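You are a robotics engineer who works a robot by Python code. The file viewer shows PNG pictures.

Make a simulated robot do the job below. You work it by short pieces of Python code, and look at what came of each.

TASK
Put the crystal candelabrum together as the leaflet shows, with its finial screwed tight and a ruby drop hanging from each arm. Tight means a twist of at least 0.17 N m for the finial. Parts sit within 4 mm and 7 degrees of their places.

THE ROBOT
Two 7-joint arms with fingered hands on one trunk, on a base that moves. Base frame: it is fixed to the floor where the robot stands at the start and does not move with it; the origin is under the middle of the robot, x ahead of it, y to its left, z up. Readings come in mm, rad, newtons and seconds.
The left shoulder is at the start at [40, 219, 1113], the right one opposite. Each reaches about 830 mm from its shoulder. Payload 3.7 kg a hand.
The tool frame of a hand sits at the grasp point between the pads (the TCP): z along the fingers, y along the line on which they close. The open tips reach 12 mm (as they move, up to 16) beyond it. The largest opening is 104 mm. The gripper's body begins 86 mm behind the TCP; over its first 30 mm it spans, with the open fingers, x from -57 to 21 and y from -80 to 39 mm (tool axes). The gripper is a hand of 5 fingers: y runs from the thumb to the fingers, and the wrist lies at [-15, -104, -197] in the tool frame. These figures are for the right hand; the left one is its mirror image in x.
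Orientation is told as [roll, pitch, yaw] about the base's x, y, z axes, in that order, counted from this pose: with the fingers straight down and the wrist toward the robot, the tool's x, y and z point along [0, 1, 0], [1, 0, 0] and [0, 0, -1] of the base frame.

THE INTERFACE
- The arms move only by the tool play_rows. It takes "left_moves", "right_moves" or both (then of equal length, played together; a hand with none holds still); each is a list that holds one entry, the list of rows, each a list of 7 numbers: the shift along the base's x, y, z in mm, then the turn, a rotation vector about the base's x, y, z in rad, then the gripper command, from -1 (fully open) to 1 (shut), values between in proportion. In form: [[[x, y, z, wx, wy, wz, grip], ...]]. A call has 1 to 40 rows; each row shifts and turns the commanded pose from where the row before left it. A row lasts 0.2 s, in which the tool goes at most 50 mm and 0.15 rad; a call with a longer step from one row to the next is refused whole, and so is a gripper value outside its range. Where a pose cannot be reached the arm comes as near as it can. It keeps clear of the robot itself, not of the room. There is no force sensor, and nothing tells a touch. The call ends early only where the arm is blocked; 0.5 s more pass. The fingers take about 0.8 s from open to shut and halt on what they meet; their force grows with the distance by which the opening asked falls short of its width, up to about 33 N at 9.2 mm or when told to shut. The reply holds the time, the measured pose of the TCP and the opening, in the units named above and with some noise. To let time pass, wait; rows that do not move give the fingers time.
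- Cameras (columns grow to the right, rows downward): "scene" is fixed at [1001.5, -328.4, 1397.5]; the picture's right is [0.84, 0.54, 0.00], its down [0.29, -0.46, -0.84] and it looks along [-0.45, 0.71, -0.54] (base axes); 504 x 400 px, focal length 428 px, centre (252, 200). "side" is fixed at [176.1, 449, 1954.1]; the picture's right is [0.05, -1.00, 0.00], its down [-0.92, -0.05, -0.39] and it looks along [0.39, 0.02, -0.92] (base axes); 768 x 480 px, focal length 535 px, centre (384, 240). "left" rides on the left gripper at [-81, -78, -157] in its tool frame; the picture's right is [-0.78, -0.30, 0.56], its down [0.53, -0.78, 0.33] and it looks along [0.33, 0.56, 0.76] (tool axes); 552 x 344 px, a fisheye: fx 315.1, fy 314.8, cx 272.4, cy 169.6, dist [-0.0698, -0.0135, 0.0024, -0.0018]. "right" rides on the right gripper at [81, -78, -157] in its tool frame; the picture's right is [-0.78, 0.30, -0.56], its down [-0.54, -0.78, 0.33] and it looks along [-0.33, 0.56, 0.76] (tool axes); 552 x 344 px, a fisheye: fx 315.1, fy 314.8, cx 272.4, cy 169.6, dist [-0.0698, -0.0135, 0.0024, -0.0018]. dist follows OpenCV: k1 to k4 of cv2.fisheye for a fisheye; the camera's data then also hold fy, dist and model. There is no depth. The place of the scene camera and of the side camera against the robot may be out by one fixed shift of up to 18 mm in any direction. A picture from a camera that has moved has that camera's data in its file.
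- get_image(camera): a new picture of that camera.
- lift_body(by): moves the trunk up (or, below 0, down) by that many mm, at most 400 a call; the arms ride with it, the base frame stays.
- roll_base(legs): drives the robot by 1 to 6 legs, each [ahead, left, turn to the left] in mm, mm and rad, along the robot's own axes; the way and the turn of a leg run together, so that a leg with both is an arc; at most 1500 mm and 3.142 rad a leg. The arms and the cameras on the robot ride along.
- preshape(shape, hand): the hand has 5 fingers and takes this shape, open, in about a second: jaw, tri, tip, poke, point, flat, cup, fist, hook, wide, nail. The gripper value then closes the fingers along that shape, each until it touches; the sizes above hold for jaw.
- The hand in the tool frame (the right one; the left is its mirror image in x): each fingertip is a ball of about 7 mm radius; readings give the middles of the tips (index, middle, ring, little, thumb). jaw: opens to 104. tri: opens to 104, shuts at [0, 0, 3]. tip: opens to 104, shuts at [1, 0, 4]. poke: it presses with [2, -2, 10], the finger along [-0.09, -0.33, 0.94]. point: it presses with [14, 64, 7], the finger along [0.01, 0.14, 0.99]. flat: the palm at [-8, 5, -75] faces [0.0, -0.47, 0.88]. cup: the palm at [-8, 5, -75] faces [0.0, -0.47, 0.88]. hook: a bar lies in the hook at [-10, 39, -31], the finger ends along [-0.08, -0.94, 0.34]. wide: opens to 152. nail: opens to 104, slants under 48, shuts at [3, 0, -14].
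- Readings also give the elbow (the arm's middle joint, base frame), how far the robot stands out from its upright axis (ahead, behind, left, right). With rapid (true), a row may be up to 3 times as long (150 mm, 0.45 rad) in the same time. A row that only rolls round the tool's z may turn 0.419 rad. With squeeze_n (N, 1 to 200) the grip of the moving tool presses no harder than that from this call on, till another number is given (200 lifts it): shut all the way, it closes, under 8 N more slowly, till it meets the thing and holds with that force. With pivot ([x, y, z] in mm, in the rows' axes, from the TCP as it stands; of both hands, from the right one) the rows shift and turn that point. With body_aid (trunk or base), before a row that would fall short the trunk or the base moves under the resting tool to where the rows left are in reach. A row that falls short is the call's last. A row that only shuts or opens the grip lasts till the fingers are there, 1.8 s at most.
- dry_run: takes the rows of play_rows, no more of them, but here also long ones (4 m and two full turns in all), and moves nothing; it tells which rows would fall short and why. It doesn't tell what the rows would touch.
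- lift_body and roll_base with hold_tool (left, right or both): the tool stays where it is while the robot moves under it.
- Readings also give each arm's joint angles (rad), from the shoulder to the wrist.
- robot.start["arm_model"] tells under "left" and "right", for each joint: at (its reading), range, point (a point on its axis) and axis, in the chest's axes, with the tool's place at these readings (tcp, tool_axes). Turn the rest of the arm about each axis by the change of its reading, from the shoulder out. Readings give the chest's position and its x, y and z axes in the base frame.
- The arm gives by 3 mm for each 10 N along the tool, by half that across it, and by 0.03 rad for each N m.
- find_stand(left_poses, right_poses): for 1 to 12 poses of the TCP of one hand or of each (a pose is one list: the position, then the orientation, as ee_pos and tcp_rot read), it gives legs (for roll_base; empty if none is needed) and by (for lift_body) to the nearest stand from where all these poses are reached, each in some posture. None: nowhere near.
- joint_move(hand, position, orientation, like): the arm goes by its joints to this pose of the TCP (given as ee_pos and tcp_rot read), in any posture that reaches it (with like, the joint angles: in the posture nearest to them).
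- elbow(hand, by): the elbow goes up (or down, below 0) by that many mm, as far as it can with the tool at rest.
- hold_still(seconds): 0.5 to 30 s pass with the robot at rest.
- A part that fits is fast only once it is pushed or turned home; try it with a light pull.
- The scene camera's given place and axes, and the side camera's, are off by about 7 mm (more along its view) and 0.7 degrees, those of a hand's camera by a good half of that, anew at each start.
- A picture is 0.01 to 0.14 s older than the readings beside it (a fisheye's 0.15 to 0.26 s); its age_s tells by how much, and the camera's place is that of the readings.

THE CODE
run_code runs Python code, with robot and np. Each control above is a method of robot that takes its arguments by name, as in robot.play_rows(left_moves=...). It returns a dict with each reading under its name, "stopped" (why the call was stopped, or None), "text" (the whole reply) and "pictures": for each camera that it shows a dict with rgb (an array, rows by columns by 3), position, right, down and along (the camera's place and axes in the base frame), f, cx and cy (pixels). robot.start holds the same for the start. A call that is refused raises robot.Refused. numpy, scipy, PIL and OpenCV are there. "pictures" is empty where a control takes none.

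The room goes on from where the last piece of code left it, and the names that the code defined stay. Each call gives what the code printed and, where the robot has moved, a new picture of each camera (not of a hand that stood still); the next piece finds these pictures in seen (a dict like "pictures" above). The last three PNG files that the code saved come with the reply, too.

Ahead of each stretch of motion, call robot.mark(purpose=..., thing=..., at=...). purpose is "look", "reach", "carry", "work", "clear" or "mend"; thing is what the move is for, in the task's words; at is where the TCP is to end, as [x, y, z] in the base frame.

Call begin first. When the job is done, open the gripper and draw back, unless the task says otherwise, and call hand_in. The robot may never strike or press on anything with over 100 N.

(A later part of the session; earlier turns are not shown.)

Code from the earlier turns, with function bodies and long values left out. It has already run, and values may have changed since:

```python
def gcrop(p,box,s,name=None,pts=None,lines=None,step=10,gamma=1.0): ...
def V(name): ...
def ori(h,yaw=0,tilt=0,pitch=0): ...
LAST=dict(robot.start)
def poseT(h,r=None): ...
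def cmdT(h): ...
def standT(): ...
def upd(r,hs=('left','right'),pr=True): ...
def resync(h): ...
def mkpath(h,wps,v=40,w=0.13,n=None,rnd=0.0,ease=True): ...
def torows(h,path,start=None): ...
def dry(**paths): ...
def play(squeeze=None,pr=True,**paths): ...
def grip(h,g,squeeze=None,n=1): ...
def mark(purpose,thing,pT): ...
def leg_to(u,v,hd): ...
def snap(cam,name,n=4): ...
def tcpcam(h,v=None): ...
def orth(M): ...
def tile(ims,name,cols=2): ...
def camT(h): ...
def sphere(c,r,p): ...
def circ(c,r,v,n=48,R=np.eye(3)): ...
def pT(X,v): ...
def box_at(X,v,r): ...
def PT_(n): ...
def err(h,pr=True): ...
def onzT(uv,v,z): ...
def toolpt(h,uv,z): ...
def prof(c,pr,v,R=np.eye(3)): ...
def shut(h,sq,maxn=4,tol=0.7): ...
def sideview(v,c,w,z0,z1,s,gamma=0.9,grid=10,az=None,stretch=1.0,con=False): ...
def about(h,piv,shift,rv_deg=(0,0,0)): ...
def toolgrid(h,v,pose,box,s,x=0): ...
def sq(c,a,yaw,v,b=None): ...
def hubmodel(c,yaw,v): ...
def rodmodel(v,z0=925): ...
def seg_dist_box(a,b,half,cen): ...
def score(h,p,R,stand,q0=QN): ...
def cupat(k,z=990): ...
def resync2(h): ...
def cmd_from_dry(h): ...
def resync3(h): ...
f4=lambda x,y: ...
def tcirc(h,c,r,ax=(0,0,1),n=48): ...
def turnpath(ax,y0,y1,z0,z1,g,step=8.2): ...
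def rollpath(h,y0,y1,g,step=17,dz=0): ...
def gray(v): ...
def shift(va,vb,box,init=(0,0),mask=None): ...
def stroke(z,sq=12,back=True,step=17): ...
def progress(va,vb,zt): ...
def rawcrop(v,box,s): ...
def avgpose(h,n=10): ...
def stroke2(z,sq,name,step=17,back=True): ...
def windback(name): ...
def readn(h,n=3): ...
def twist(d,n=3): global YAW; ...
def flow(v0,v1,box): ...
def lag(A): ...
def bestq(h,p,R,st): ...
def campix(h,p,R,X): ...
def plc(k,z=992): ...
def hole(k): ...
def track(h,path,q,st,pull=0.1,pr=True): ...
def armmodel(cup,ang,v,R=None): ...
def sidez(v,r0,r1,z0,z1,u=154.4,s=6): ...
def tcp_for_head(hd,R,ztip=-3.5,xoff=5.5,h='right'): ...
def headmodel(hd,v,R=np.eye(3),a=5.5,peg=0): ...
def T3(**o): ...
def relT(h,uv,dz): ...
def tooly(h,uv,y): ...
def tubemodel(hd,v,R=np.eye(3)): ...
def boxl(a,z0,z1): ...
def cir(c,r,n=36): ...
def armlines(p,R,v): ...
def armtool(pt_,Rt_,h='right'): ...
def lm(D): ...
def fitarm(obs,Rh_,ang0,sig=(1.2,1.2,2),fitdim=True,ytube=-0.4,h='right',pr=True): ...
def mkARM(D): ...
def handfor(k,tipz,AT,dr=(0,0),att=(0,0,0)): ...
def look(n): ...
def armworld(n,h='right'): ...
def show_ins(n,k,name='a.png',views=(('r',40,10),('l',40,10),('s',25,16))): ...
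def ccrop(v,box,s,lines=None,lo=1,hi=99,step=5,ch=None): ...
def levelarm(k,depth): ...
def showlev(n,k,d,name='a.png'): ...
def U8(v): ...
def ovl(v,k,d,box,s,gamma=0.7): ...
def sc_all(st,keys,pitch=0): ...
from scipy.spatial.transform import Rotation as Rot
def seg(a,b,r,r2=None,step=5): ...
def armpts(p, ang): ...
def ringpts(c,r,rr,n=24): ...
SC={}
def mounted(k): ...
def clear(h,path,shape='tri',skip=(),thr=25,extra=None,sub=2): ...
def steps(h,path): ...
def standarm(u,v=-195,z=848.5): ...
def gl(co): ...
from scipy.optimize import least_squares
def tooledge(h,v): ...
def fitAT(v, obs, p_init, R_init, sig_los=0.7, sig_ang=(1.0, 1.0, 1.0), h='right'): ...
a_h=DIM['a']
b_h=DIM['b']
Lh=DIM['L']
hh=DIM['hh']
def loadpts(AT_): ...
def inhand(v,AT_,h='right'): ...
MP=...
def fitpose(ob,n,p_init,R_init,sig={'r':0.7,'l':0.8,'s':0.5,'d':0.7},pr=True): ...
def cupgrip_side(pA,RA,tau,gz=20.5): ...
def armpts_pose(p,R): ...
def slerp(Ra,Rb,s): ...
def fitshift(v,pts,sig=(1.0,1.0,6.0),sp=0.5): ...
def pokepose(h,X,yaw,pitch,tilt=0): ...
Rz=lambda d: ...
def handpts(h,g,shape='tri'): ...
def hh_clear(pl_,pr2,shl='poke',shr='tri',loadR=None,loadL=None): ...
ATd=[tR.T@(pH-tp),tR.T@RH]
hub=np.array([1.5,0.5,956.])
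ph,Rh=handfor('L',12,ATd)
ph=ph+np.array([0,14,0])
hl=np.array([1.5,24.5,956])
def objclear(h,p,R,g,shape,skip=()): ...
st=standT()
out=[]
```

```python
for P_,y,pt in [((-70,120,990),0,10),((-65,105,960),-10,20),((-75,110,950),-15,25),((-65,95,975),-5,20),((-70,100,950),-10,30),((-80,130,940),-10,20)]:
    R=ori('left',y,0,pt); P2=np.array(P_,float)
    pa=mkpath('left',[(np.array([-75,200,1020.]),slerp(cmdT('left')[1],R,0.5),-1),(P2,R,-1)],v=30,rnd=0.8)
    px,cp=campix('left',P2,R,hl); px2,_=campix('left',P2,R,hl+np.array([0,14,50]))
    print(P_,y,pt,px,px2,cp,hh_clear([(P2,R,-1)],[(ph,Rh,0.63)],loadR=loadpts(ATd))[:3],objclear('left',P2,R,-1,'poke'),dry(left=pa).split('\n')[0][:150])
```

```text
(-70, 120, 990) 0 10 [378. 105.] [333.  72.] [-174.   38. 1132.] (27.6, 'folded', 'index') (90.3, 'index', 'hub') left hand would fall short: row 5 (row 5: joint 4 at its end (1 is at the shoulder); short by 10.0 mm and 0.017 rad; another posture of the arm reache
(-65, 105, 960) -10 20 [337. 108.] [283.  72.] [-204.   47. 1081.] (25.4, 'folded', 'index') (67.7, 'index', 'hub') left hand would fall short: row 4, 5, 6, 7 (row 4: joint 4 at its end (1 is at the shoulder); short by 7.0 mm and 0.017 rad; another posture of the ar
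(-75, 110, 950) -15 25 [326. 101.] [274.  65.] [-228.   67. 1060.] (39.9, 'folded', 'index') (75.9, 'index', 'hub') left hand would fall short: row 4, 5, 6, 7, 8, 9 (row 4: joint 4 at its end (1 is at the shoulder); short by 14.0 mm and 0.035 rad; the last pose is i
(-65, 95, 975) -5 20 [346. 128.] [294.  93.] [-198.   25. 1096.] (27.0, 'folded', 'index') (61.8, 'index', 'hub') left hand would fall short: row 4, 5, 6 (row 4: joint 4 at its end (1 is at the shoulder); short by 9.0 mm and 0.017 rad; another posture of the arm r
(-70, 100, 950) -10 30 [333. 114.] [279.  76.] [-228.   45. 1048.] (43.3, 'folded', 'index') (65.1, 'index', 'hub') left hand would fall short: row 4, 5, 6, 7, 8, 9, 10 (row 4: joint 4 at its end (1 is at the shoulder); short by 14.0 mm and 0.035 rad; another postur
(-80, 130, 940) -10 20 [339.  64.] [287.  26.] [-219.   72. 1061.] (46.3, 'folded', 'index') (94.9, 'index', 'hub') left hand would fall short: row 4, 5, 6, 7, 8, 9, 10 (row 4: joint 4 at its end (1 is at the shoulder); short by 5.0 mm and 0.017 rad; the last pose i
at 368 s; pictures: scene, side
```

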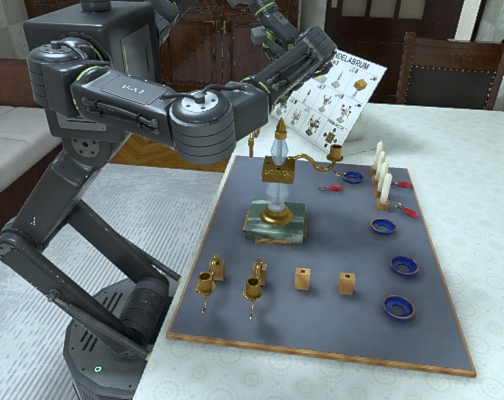

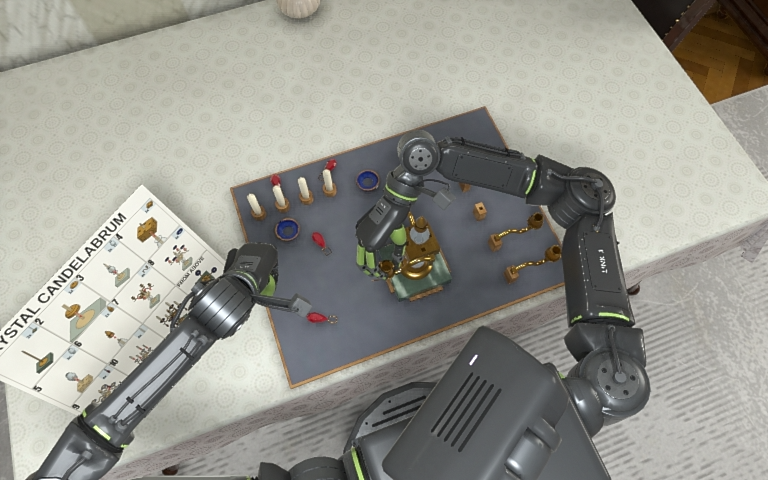

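```python
Pw=np.array([-62,108,958.]); Rw=ori('left',-3,0,14)
wl=[(np.array([-35,245,990.]),ori('left',-8,0,-3),-1),(np.array([-60,170,945.]),ori('left',2,0,0),-1),(Pw,Rw,-1)]
pa=mkpath('left',wl,v=22,rnd=0.8)
wr=[(np.array([-35,122,1040.]),slerp(cmdT('right')[1],Rh,0.6),1.0),(ph,Rh,1.0)]
pb=mkpath('right',wr,n=8,rnd=0.8); pb=pb+[pb[-1]]*(len(pa)-len(pb))
print(len(pa),steps('left',pa),steps('right',pb))
clear('left',pa,'poke',thr=40); clear('right',pb,extra=loadpts(ATd),thr=30)
print(hh_clear(pa,[(p,R,0.63) for p,R,g in pb],loadR=loadpts(ATd)))
print(campix('left',Pw,Rw,hl),campix('left',Pw,Rw,hl+np.array([0,14,50])),campix('left',Pw,Rw,hl+np.array([0,107,60])))
print(dry(left=pa,right=pb)[:400])
```

```text
14 (21.1, 0.082) (12.1, 0.009)
left 14 rows; close: {}
right 14 rows; close: {'finial': (18.2, 'load', 6), 'crystal': (12.1, 'load', 7), 'hub': (13.7, 'load', 7)}
(6.5, 'index', 'index', 10)
(array([349.,  97.]), array([-179.,   33., 1092.])) (array([293.,  60.]), array([-179.,   33., 1092.])) (array([179., 139.]), array([-179.,   33., 1092.]))
every row is in reach
left fingertips at the last pose, as now bent (base frame): [[528.0, 482.0, 955.0], [503.0, 484.0, 1001.0], [491.0, 496.0, 1006.0], [484.0, 509.0, 1011.0], [514.0, 469.0, 995.0]]
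right fingertips at the last pose, as now bent (base frame): [[550.0, 530.0, 1035.0], [559.0, 542.0, 1027.0], [610.0, 549.0, 1080.0], [622.0, 555.0, 1079.0], [572.0, 512.0, 1031.0]]
at 368 s; pictures: scene, side
```

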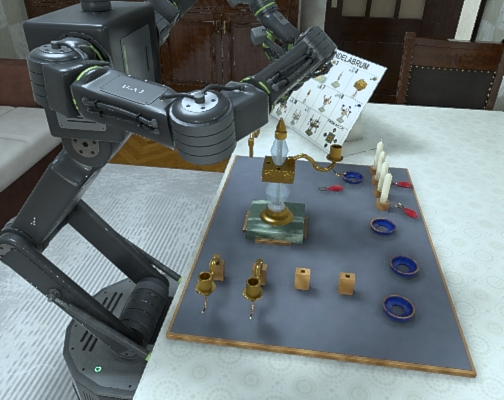

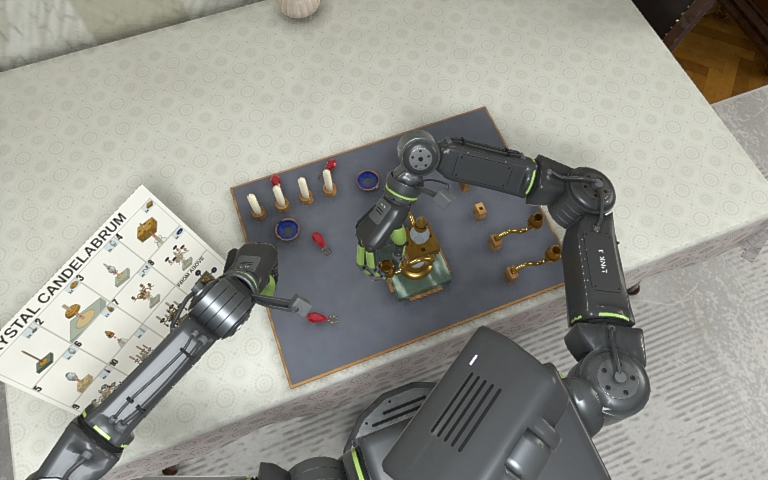

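```python
Pw=np.array([-68,106,958.]); Rw=ori('left',-2,0,13)
wl=[(np.array([-42,250,985.]),ori('left',-6,0,-5),-1),(np.array([-75,172,940.]),ori('left',3,0,-2),-1),(Pw,Rw,-1)]
pa=mkpath('left',wl,v=22,rnd=0.8)
pb=mkpath('right',wr,n=8,rnd=0.8); pb=pb+[pb[-1]]*(len(pa)-len(pb))
hc=hh_clear(pa,[(p,R,0.63) for p,R,g in pb],loadR=loadpts(ATd)); t_=dry(left=pa,right=pb).split('\n')[0]; print(hc,t_)
if hc[0]>15 and t_.startswith('every'):
    mark('carry','arm',ph)
    play(left=pa,right=pb)
    look(111); err('right'); err('left')
    pH,RH=inhand('r111',ATd)
    a=gcrop(V('l111'),(250,20,420,160),10,gamma=0.8,step=5,lines=armlines(pH,RH,'l111')+hubmodel(hub,0,'l111')); a.save('a111.png')
```

```text
(17.0, 'palm', 'index', 10) every row is in reach
t=372.1 left T [-67.09 107.37 959.  ] d [0.91 1.37 1.  ] drot [0.22 0.04 0.08] w 0.0 q [ 2.03  0.14 -2.04  2.4   0.9  -1.54  2.35] elb [-102.  339. 1283.] chest 1158.3
t=372.1 right T [  -0.39  124.79 1031.6 ] d [ 1.16 -0.8  -1.69] drot [ 0.03 -0.04 -0.04] w 19.2 q [ 1.52  0.22 -1.32  1.15  2.21 -1.59 -0.64] elb [ -75. -174. 1140.] chest 1158.3
right cam-based TCP [  -0.75  124.81 1032.82] err [ 0.8  -0.78 -0.47] [ 0.13 -0.    0.01]
left cam-based TCP [-67.31 107.19 956.54] err [ 0.69  1.19 -1.46] [ 0.12 -0.05  0.05]
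at 372 s; pictures: scene, right, left, side, a111.png
```

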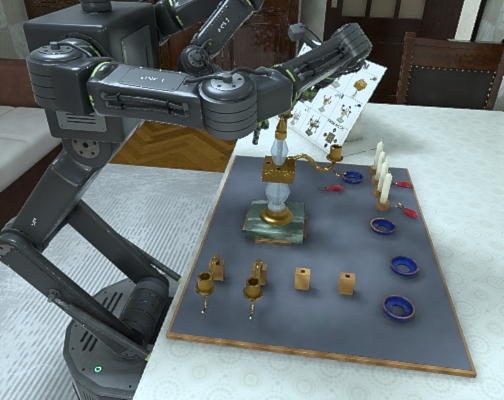

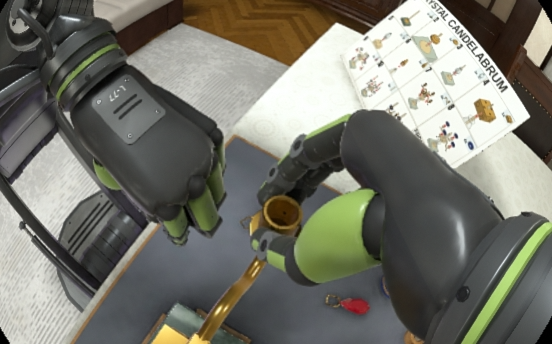

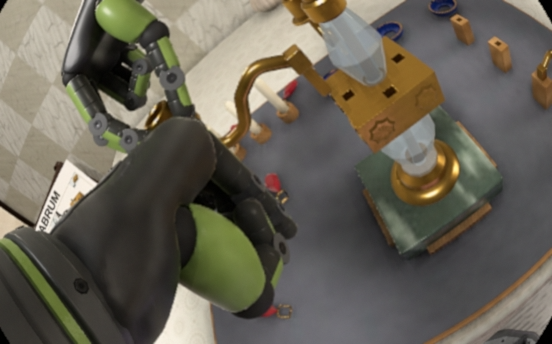

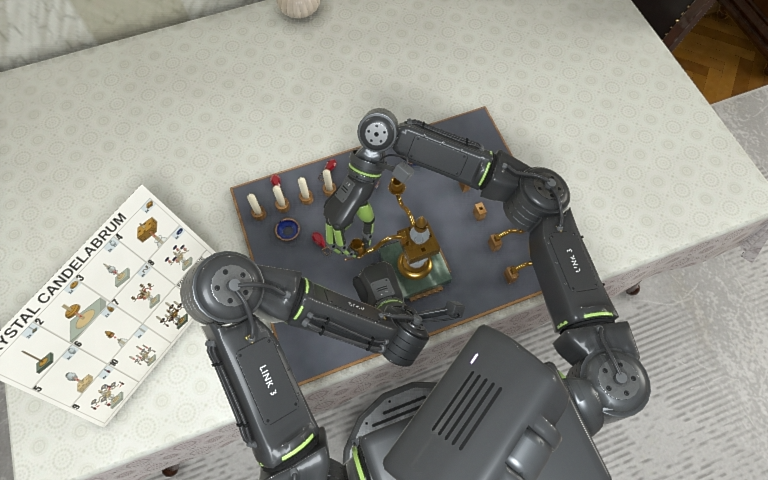

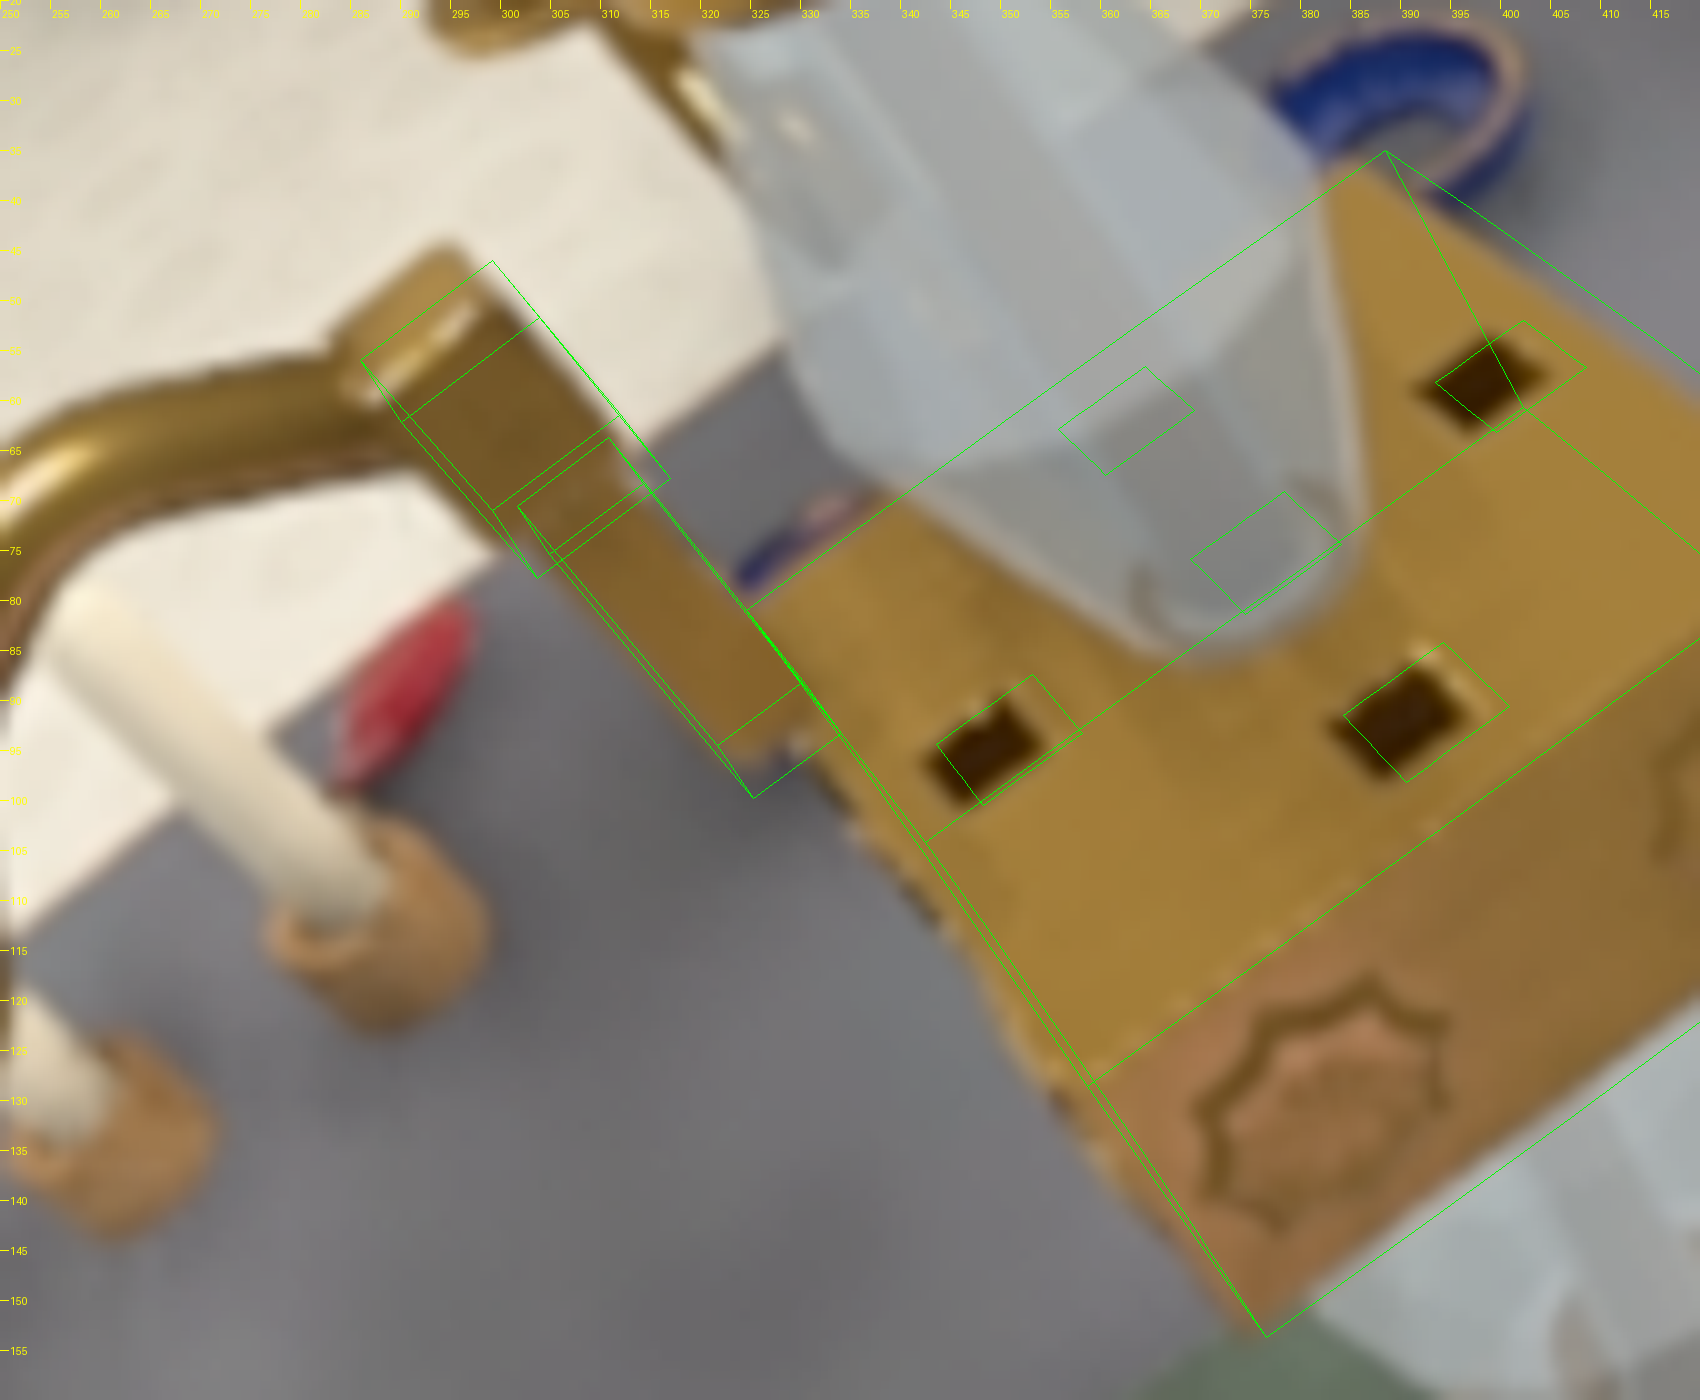

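```python
a=gcrop(V('r111'),(140,284,270,344),13,gamma=0.9,step=5,lines=armlines(pH,RH,'r111')+hubmodel(hub,0,'r111'))
b=gcrop(V('r111'),(140,284,270,344),13,gamma=1.2,step=5)
tile([a,b],'b111.png',1)
c=gcrop(V('l111'),(140,30,320,170),9,gamma=0.8,step=10,lines=armlines(pH,RH,'l111')); c.save('c111.png')
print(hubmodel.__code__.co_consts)
```

```text
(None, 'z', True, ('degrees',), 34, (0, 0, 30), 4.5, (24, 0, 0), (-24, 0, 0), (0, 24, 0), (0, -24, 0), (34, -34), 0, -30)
at 372 s; pictures: b111.png, c111.png
```

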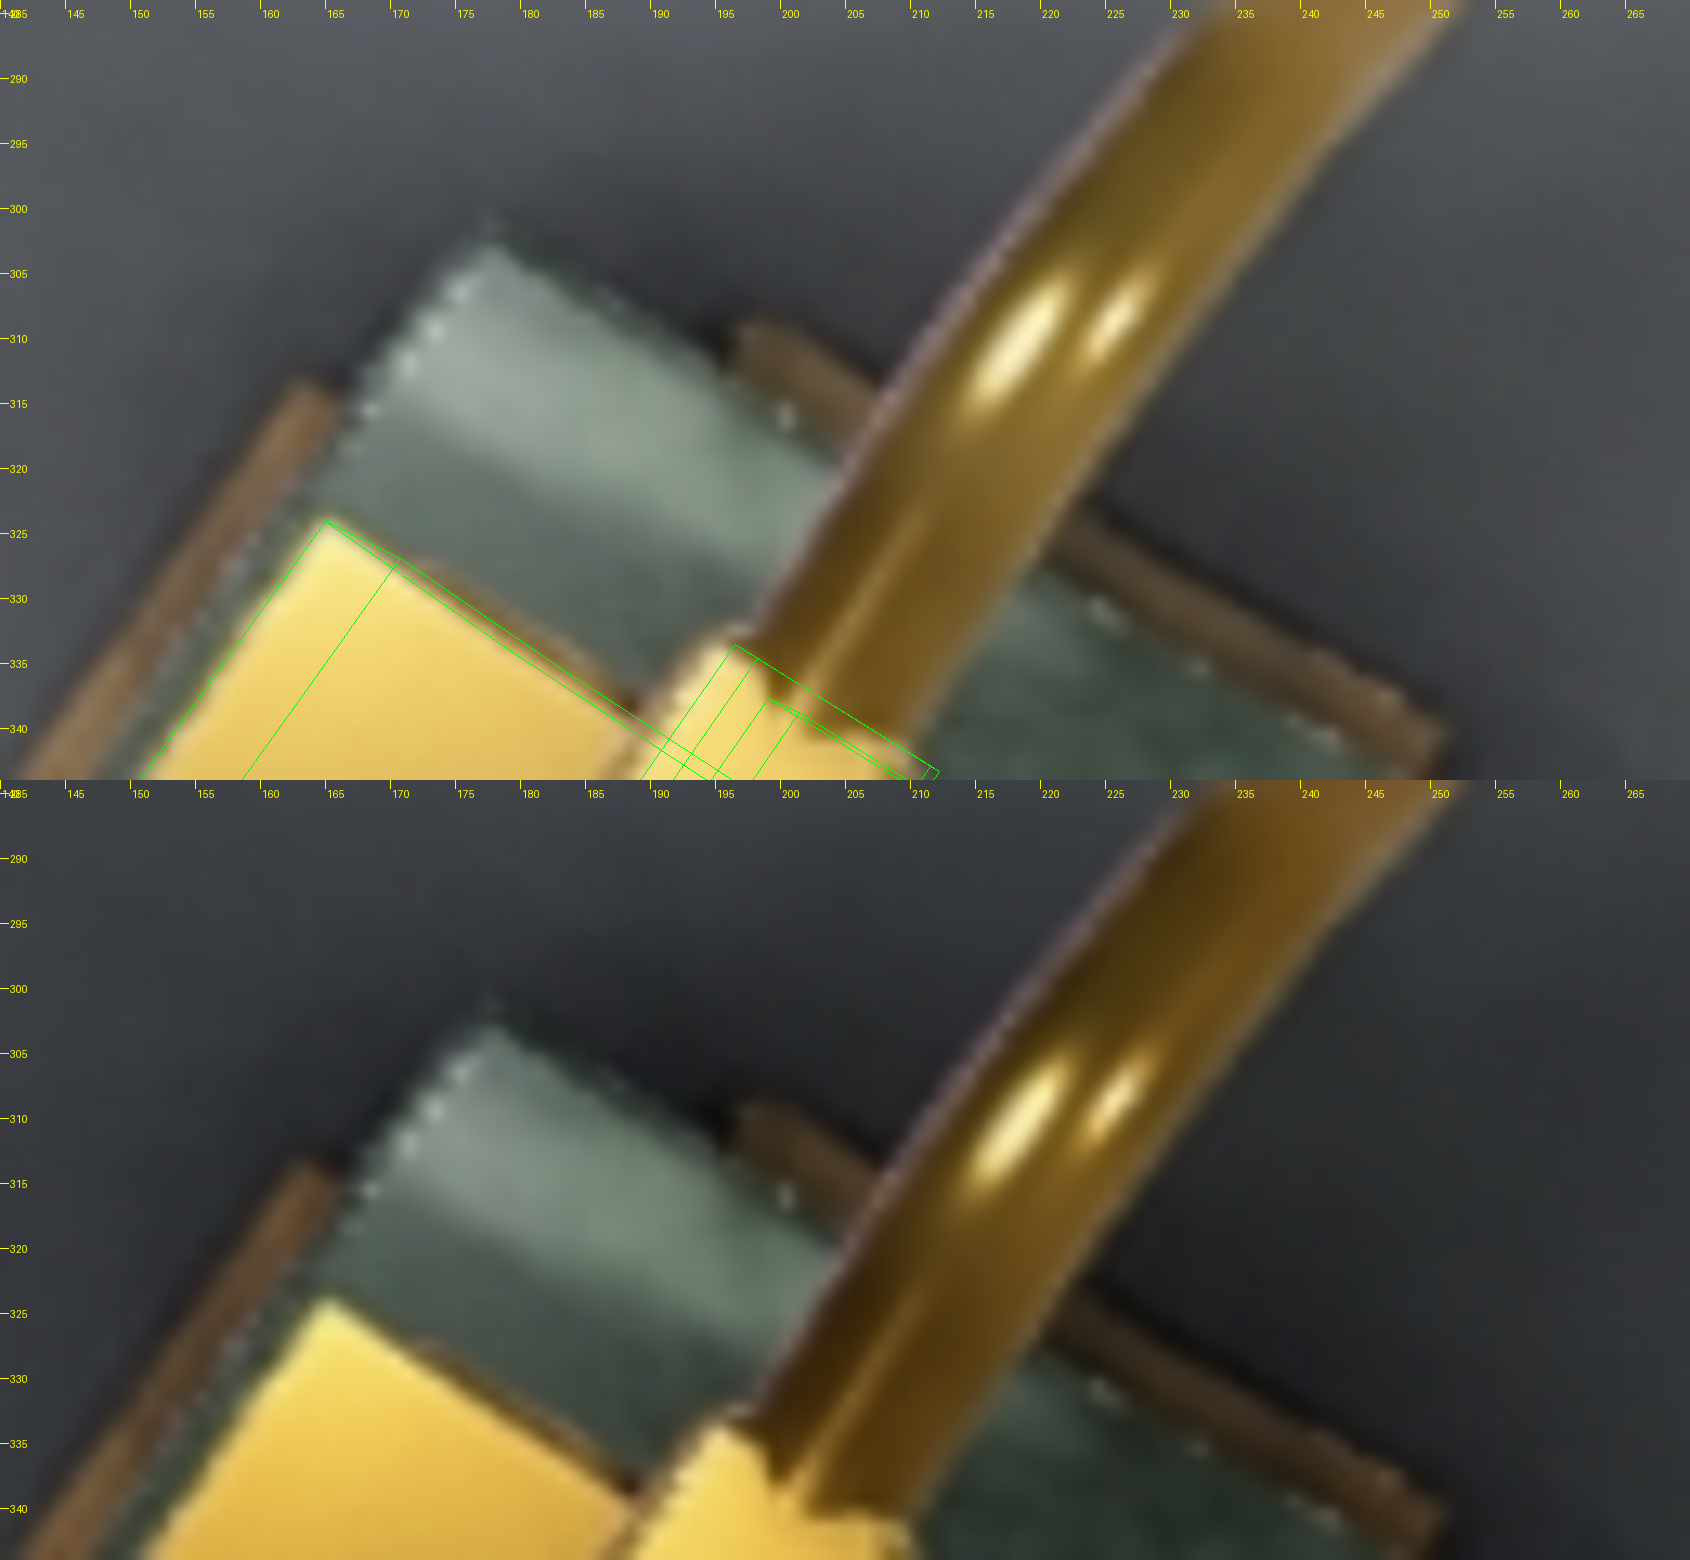

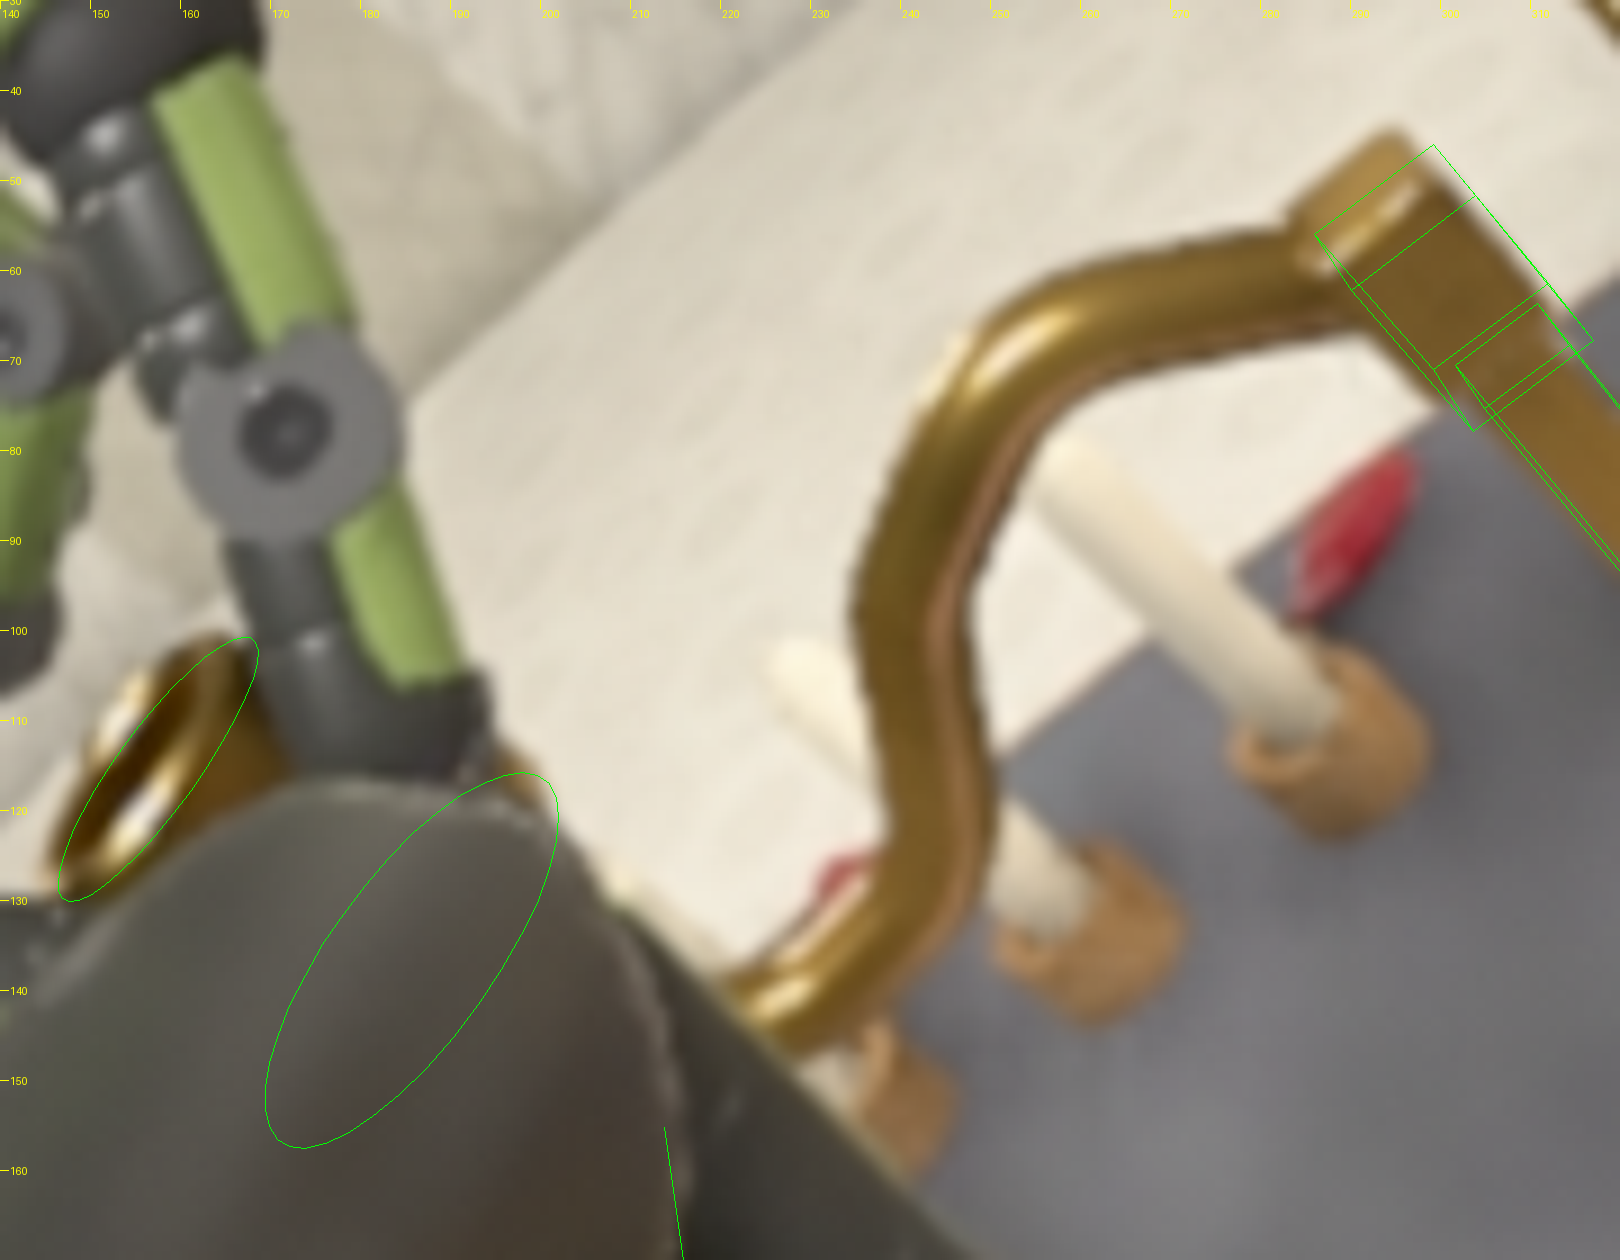

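```python
HP={'hL':(0,24,0),'hN':(-24,0,0),'hR':(0,-24,0),'hF':(24,0,0),'cNL':(-34,34,0),'cFL':(34,34,0),'cNR':(-34,-34,0),'cFR':(34,-34,0),'bNL':(-34,34,-30),'bNR':(-34,-34,-30)}
def AP(k):
    if k in MP: return MP[k]
    kind,sx,sy=k[0],(1 if k[1]=='+' else -1),(1 if k[2]=='+' else -1)
    return {'t':np.array([sx*a_h,sy*a_h,0]),'b':np.array([sx*a_h,sy*a_h,-hh]),'p':np.array([sx*b_h,sy*b_h,-Lh])}[kind]
def jointfit(obs,p_init,R_init,k,sig_ang=3,sig_p=6,pr=True):
    views=list(obs)
    def unpack(x):
        return p_init+x[:3],Rot.from_rotvec(np.radians(x[3:6])).as_matrix()@R_init,x[6],{v:x[7+3*i:10+3*i] for i,v in enumerate(views)}
    def res(x):
        p,R,hy,sh=unpack(x); r=[]
        for v in views:
            for nm,o in obs[v].items():
                X=hub+Rz(hy)@np.array(HP[nm],float) if nm in HP else p+R@AP(nm)
                r.append((np.array(pT(X+sh[v],v))-np.array(o[:2]))/(o[2] if len(o)>2 else 0.6))
        return np.r_[np.concatenate(r),x[:3]/sig_p,x[3:6]/sig_ang,x[6]/1.0,x[7:]/2.0]
    s=least_squares(res,np.zeros(7+3*len(views))); p,R,hy,sh=unpack(s.x)
    C=np.linalg.inv(s.jac.T@s.jac)
    tip=p+R@MP['tip']; hk=hub+Rz(hy)@np.array(HP['h'+k],float)
    Rl=Rz(hy)@levelarm(k,0)[1]
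    att=Rot.from_matrix(Rl.T@R).as_rotvec(degrees=True)
    if pr:
        print('res',np.round(s.fun[:-(7+3*len(views))],1)); print('hub yaw',round(hy,2),'cam shifts',{v:np.round(t,1) for v,t in sh.items()})
        print('tip-hole',np.round(tip-hk,2),'att (cup down+, roll, yaw)',np.round(att,2),'sd',np.round(np.sqrt(np.diag(C))[:6],2))
    return dict(p=p,R=R,tip=tip,hole=hk,Rl=Rl,att=att,sh=sh)
print(flow('r109','r111',(262,195,302,232)))
obs={'l111':{'hL':(348.3,95.3,0.4),'hN':(389.7,92.2,0.4),'hR':(397.8,58.2,0.4),'cNL':(357,128.5,1),'cFL':(323.5,81.5,1),'bNL':(374.3,154,1),
 't-+':(295,43),'t--':(282,53.5),'t+-':(285.5,60),'t++':(299.3,49),'b+-':(299.3,75.7),'p+-':(323.7,97.5),'cup':(155.7,114.3)},
 'r111':{'cNL':(164.8,323.3,0.5),'t+-':(195.3,332.3),'t--':(211,342,1),'cup':(282.3,212.7),'fl':(274.5,230.5,1)}}
J=jointfit(obs,pH,RH,'L')
```

```text
(array([ 0.13, -0.85], dtype=float32), 0.949)
res [ 0.2 -0.9  0.1 -0.8  0.8  0.6 -0.7  0.9 -1.2  0.9  0.   0.2  0.   0.9  0.2  0.6  0.3 -0.5 -0.1 -0.1  1.1 -0.7 -1.4 -0.4 -0.4  0.6  0.1 -0.3 -0.2  0.3 -0.7  0.1  0.5  0.4 -0.1 -0.9]
hub yaw 0.52 cam shifts {'l111': array([ 1.8,  1.9, -0.7]), 'r111': array([-0.5,  0.9, -1.1])}
tip-hole [-0.3  11.67 14.69] att (cup down+, roll, yaw) [ 1.16 -1.23 -0.78] sd [0.49 0.25 0.41 0.27 0.89 0.38]
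at 372 s; pictures: none, as the robot has not moved
```

```python
def vline(X,v,L=45): return [np.array(pT(X+np.array([0,0,z]),v)) for z in np.linspace(0,L,10)]
sh=J['sh']['l111']
a=gcrop(V('l111'),(275,35,345,105),16,gamma=1.0,step=5,lines=armlines(J['p']+sh,J['R'],'l111'))
b=gcrop(V('l111'),(275,35,345,105),16,gamma=1.0,step=5)
tile([a,b],'d111.png',2)
```

```text
at 372 s; pictures: none, as the robot has not moved
```

View /workdir/runs/start0/d111.png

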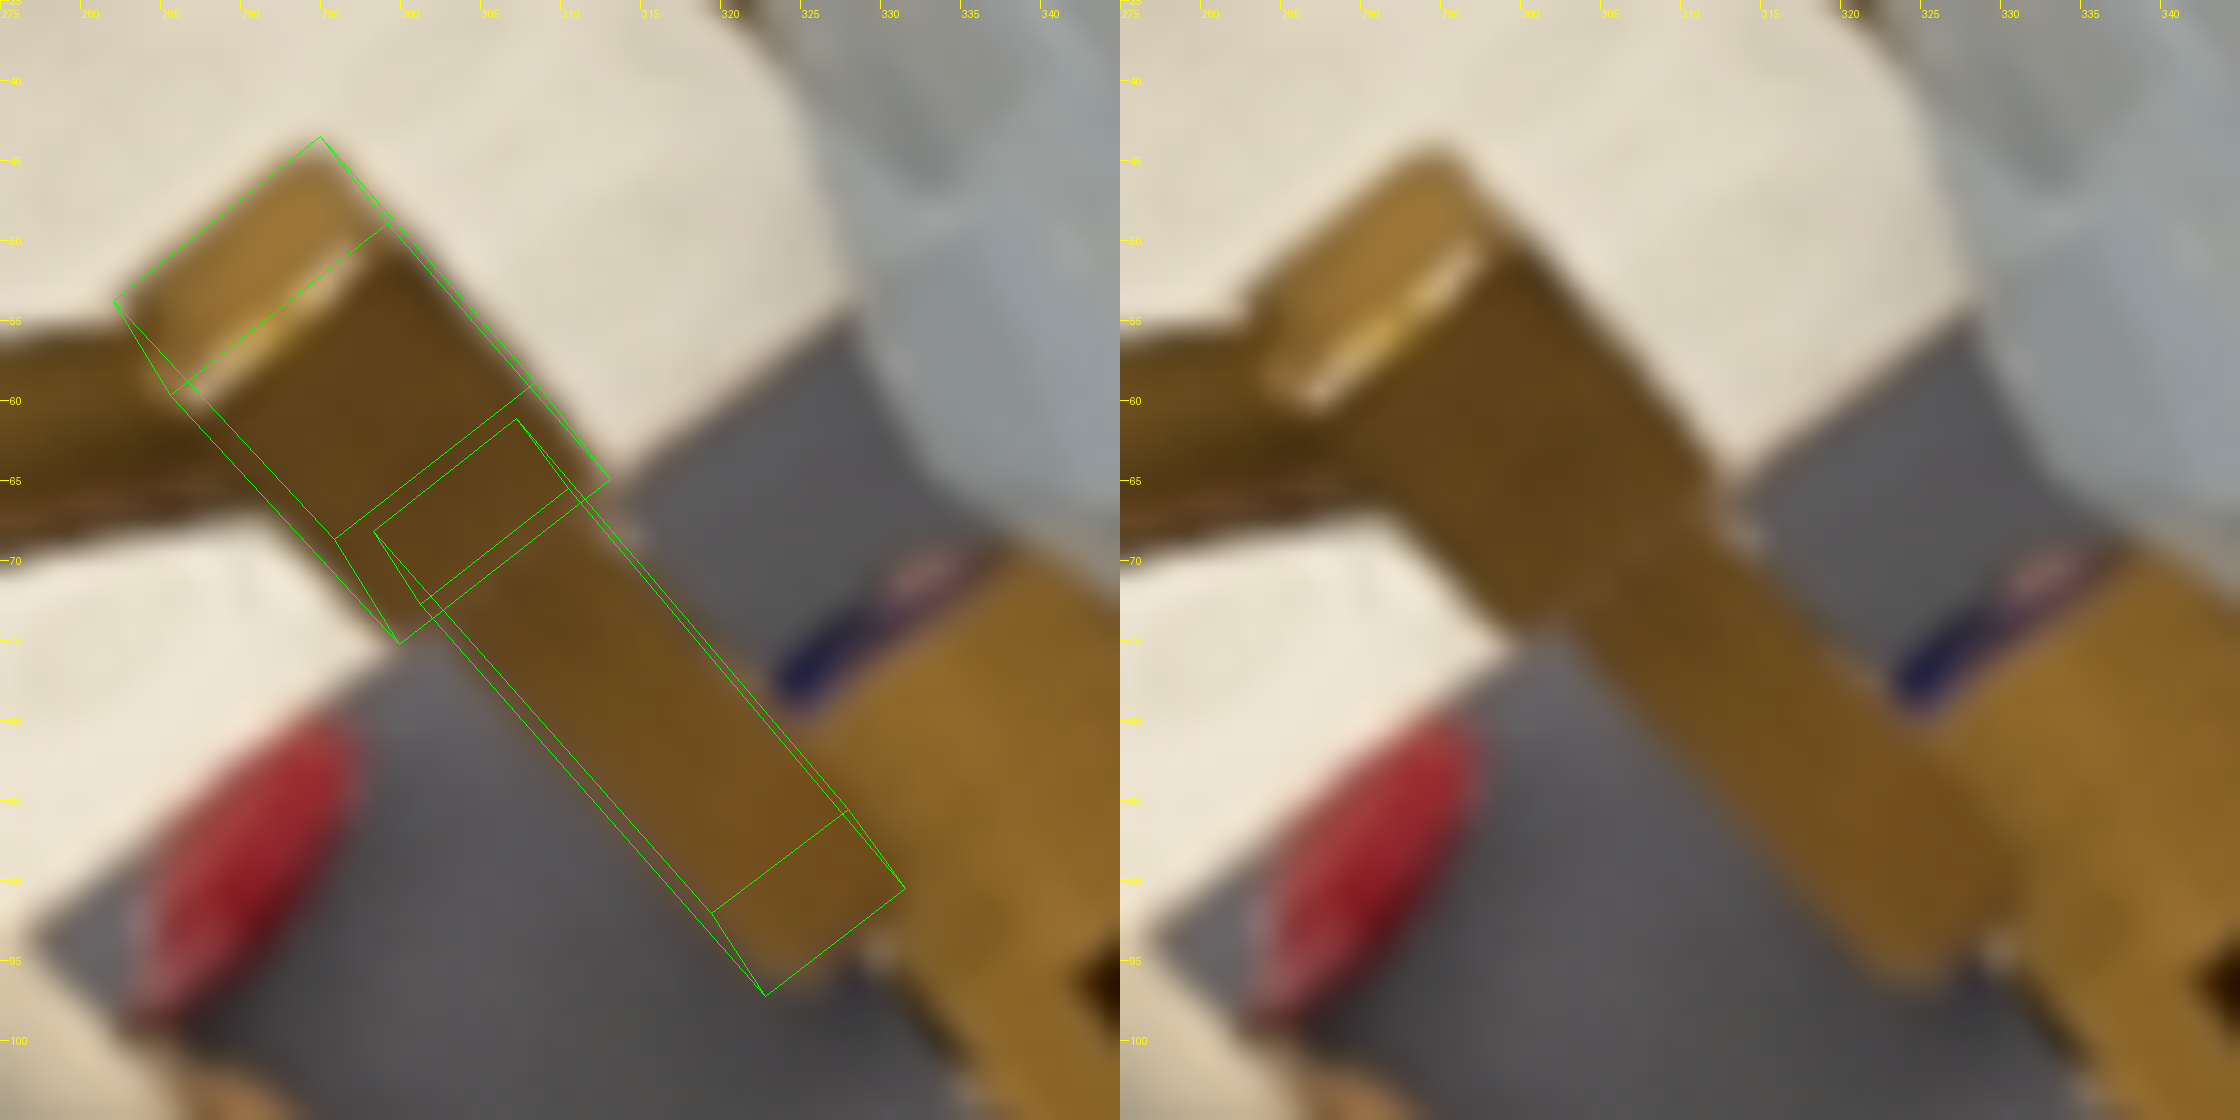

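```python
def armmove(h,J,dtip,datt):
    # shift of the peg's tip (table axes) and turn about it in the arm's level axes
    rv=J['Rl']@np.array(datt,float)
    piv=J['tip']+J['sh'].get(h[0]+str(J.get('n','')),np.zeros(3))
    return about(h,piv,dtip,rv)[:2]
J['n']=111
p1,R1=armmove('right',J,(0.3,-11.0,-11.7),(-2.6,0.8,0.8))
print(p1,cmdT('right')[0])
pb=mkpath('right',[(p1,R1,1.0)],v=4,w=0.02)
mark('carry','arm',p1)
play(right=pb)
look(112); err('right')
tp,tR=tooledge('right','r111'); ATe=[tR.T@(J['p']+J['sh']['r111']-tp),tR.T@J['R']]
pH,RH=inhand('r112',ATe)
a=gcrop(V('l112'),(295,40,375,120),12,gamma=0.9,step=5,lines=armlines(pH-J['sh']['r111']+J['sh']['l111'],RH,'l112')+hubmodel(hub+J['sh']['l111'],0.5,'l112'))
b=gcrop(V('l112'),(295,40,375,120),12,gamma=0.9,step=5)
c=gcrop(V('r112'),(150,294,230,344),12,gamma=1.1,step=5,lines=armlines(pH,RH,'r112')+hubmodel(hub+J['sh']['r111'],0.5,'r112'))
d=gcrop(V('r112'),(150,294,230,344),12,gamma=1.1,step=5)
tile([a,b,c,d],'a112.png',2)
print(flow('l111','l112',(375,78,410,105)),flow('r111','r112',(262,195,302,232)),flow('r111','r112',(205,295,240,335)))
```

```text
[  -3.35  111.55 1025.51] [  -1.55  125.59 1033.29]
t=374.0 right T [  -2.05  112.02 1025.2 ] d [ 1.3   0.47 -0.31] drot [-0.29  0.19  0.27] w 18.1 q [ 1.51  0.27 -1.33  1.19  2.23 -1.57 -0.69] elb [ -80. -190. 1133.] chest 1156.1
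right cam-based TCP [  -1.8   112.08 1025.11] err [ 1.56  0.53 -0.4 ] [-0.19  0.2   0.22]
(array([1.19, 0.1 ], dtype=float32), 0.97) (array([ 1.19, -0.25], dtype=float32), 0.962) (array([3.62, 0.05], dtype=float32), 0.964)
at 374 s; pictures: scene, right, side, a112.png
```

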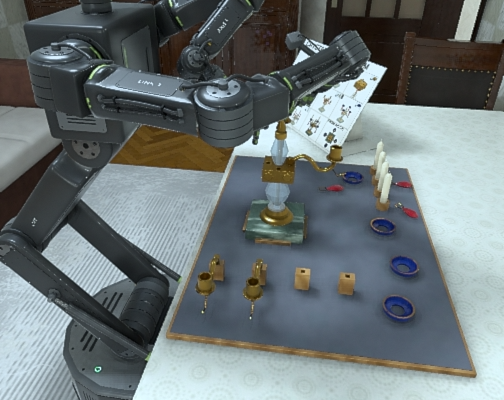

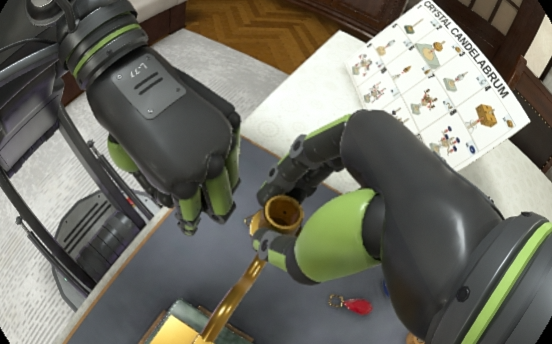

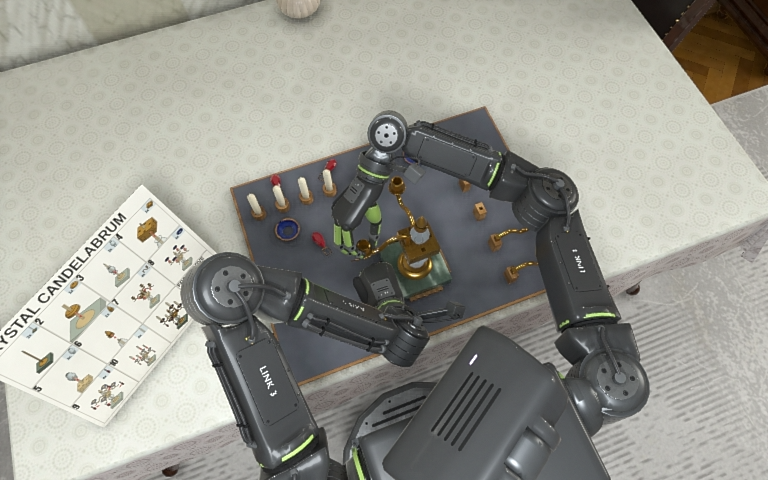

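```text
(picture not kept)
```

```python
gcrop(V('l112'),(140,75,215,140),12,gamma=0.9,step=5,lines=armlines(pH-J['sh']['r111']+J['sh']['l111'],RH,'l112')).save('b112.png')
print(pT(pH-J['sh']['r111']+J['sh']['l111']+RH@MP['cup'],'l112'))
obs={'l112':{'hL':(349.4,95.5,0.4),'hN':(390.9,92.3,0.4),'hR':(399,58.3,0.4),'cNL':(358.2,128.6,1),'cFL':(324.3,81.6,1),'bNL':(375.5,154.1,1),
 't-+':(317.7,46.2),'t--':(305,56.7),'t+-':(309.8,62.8),'t++':(322.7,52),'b+-':(322.3,77.7),'b++':(335,68.3),'p+-':(343.3,99.8),'p++':(351.5,93.3)},
 'r112':{'cNL':(171.5,313.8,0.5),'t+-':(198.8,333.6),'t--':(214.5,343.3,1),'cup':(283.6,211.6),'fl':(275.7,229.5,1)}}
J2=jointfit(obs,pH,RH,'L'); print(LAST['right_fingertips'])
```

```text
[175.28 109.09]
res [-0.1 -1.  -0.  -0.5  0.7  0.8 -0.9  1.1 -1.   0.8 -0.2  0.5 -0.6  1.  -0.5 -0.   0.2 -0.7  0.8 -0.   0.8  0.3  0.8 -0.6 -0.8 -0.1 -0.4 -0.2 -0.5  0.4  0.2 -0.4 -0.1 -0.7  0.5  0.4 -0.7 -0.2]
hub yaw 0.39 cam shifts {'l112': array([ 0.4,  1.3, -0.7]), 'r112': array([2.8, 0.1, 0.5])}
tip-hole [-0.14  2.21  3.32] att (cup down+, roll, yaw) [ 0.49 -0.74  1.76] sd [0.49 0.25 0.4  0.47 0.79 0.38]
[[7.9, 15.5, 3.2], [-9.4, 19.7, 2.9], [-25.4, -4.0, -65.0], [-37.8, -6.3, -70.0], [-0.2, -10.0, 2.8]]
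at 374 s; pictures: b112.png
```

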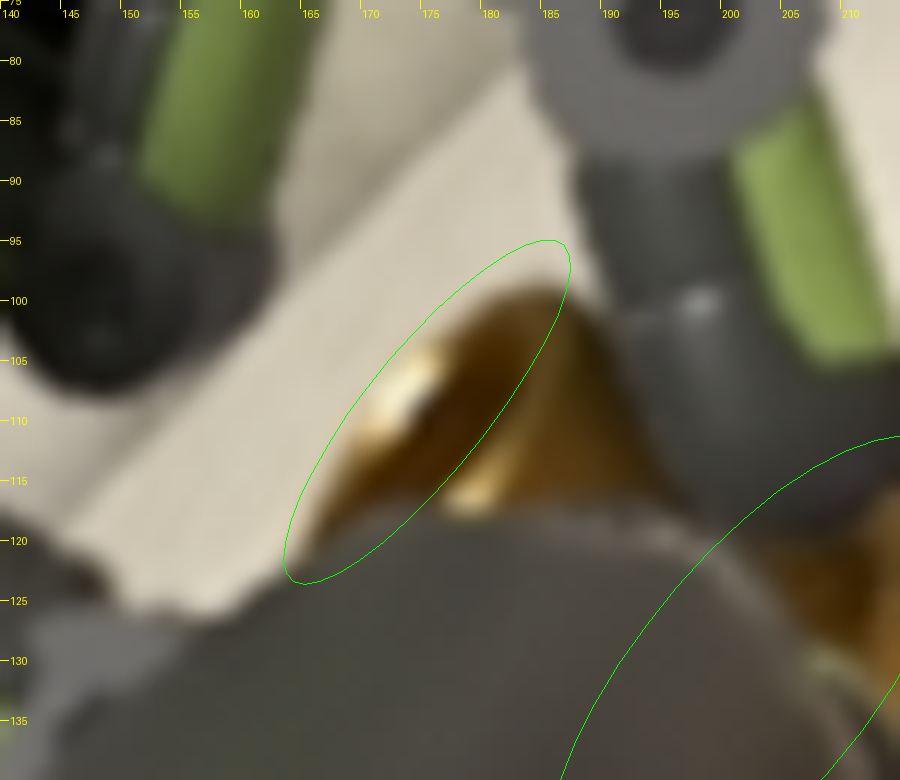

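```python
obs['l112']['cup']=(176.6,112.7,0.8)
J2=jointfit(obs,pH,RH,'L')
def axis_offset(uv,v,c):
    a=np.array(onzT(uv,v,900.)); b=np.array(onzT(uv,v,1050.)); d=(b-a)
    t=-((a-c)[:2]@d[:2])/(d[:2]@d[:2]); X=a+t*d; return np.round(X-c,1)
c=hub+J['sh']['l111']
gcrop(V('l111'),(300,0,400,100),14,gamma=1.3,step=5).save('e111.png')
for uv in [(322.5,37),(326,44),(329.5,55),(333.3,65),(338,69),(350,76.5),(363,85),(382.3,37),(383.5,50),(386,68),(378,31),(366,21)]:
    print(uv,axis_offset(uv,'l111',c))
```

```text
res [ 0.3 -1.2 -0.3 -0.5  0.4  1.2 -0.8  0.8 -0.7  0.8 -0.3  0.1  0.   0.9  0.1 -0.5  0.5 -1.5  1.2 -0.3  0.6 -0.1  0.8 -0.6 -1.5  0.2 -1.1  0.4 -0.7  1.8 -0.7  0.   0.  -0.3 -0.3 -0.6  0.9  0.8 -0.6 -0.6]
hub yaw 0.33 cam shifts {'l112': array([ 1.5,  1.1, -1.6]), 'r112': array([ 2.5,  0.2, -0.3])}
tip-hole [-0.36  2.73  3.47] att (cup down+, roll, yaw) [-0.43 -1.41  1.86] sd [0.47 0.23 0.4  0.29 0.77 0.38]
(322.5, 37) [ 1.1 14.1 49.2]
(326, 44) [ 1.1 15.1 43.5]
(329.5, 55) [ 1.1 17.8 35.3]
(333.3, 65) [ 1.  19.9 27.3]
(338, 69) [ 1.  18.9 22.4]
(350, 76.5) [ 1.1 15.  11.3]
(363, 85) [ 1.1 10.5 -1.5]
(382.3, 37) [ -5.4 -19.7  26.7]
(383.5, 50) [ -4.  -15.9  16.5]
(386, 68) [ -2.4 -11.    1.4]
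(378, 31) [ -5.2 -19.3  32.4]
(366, 21) [ -4. -16.  43.]
at 374 s; pictures: e111.png
```

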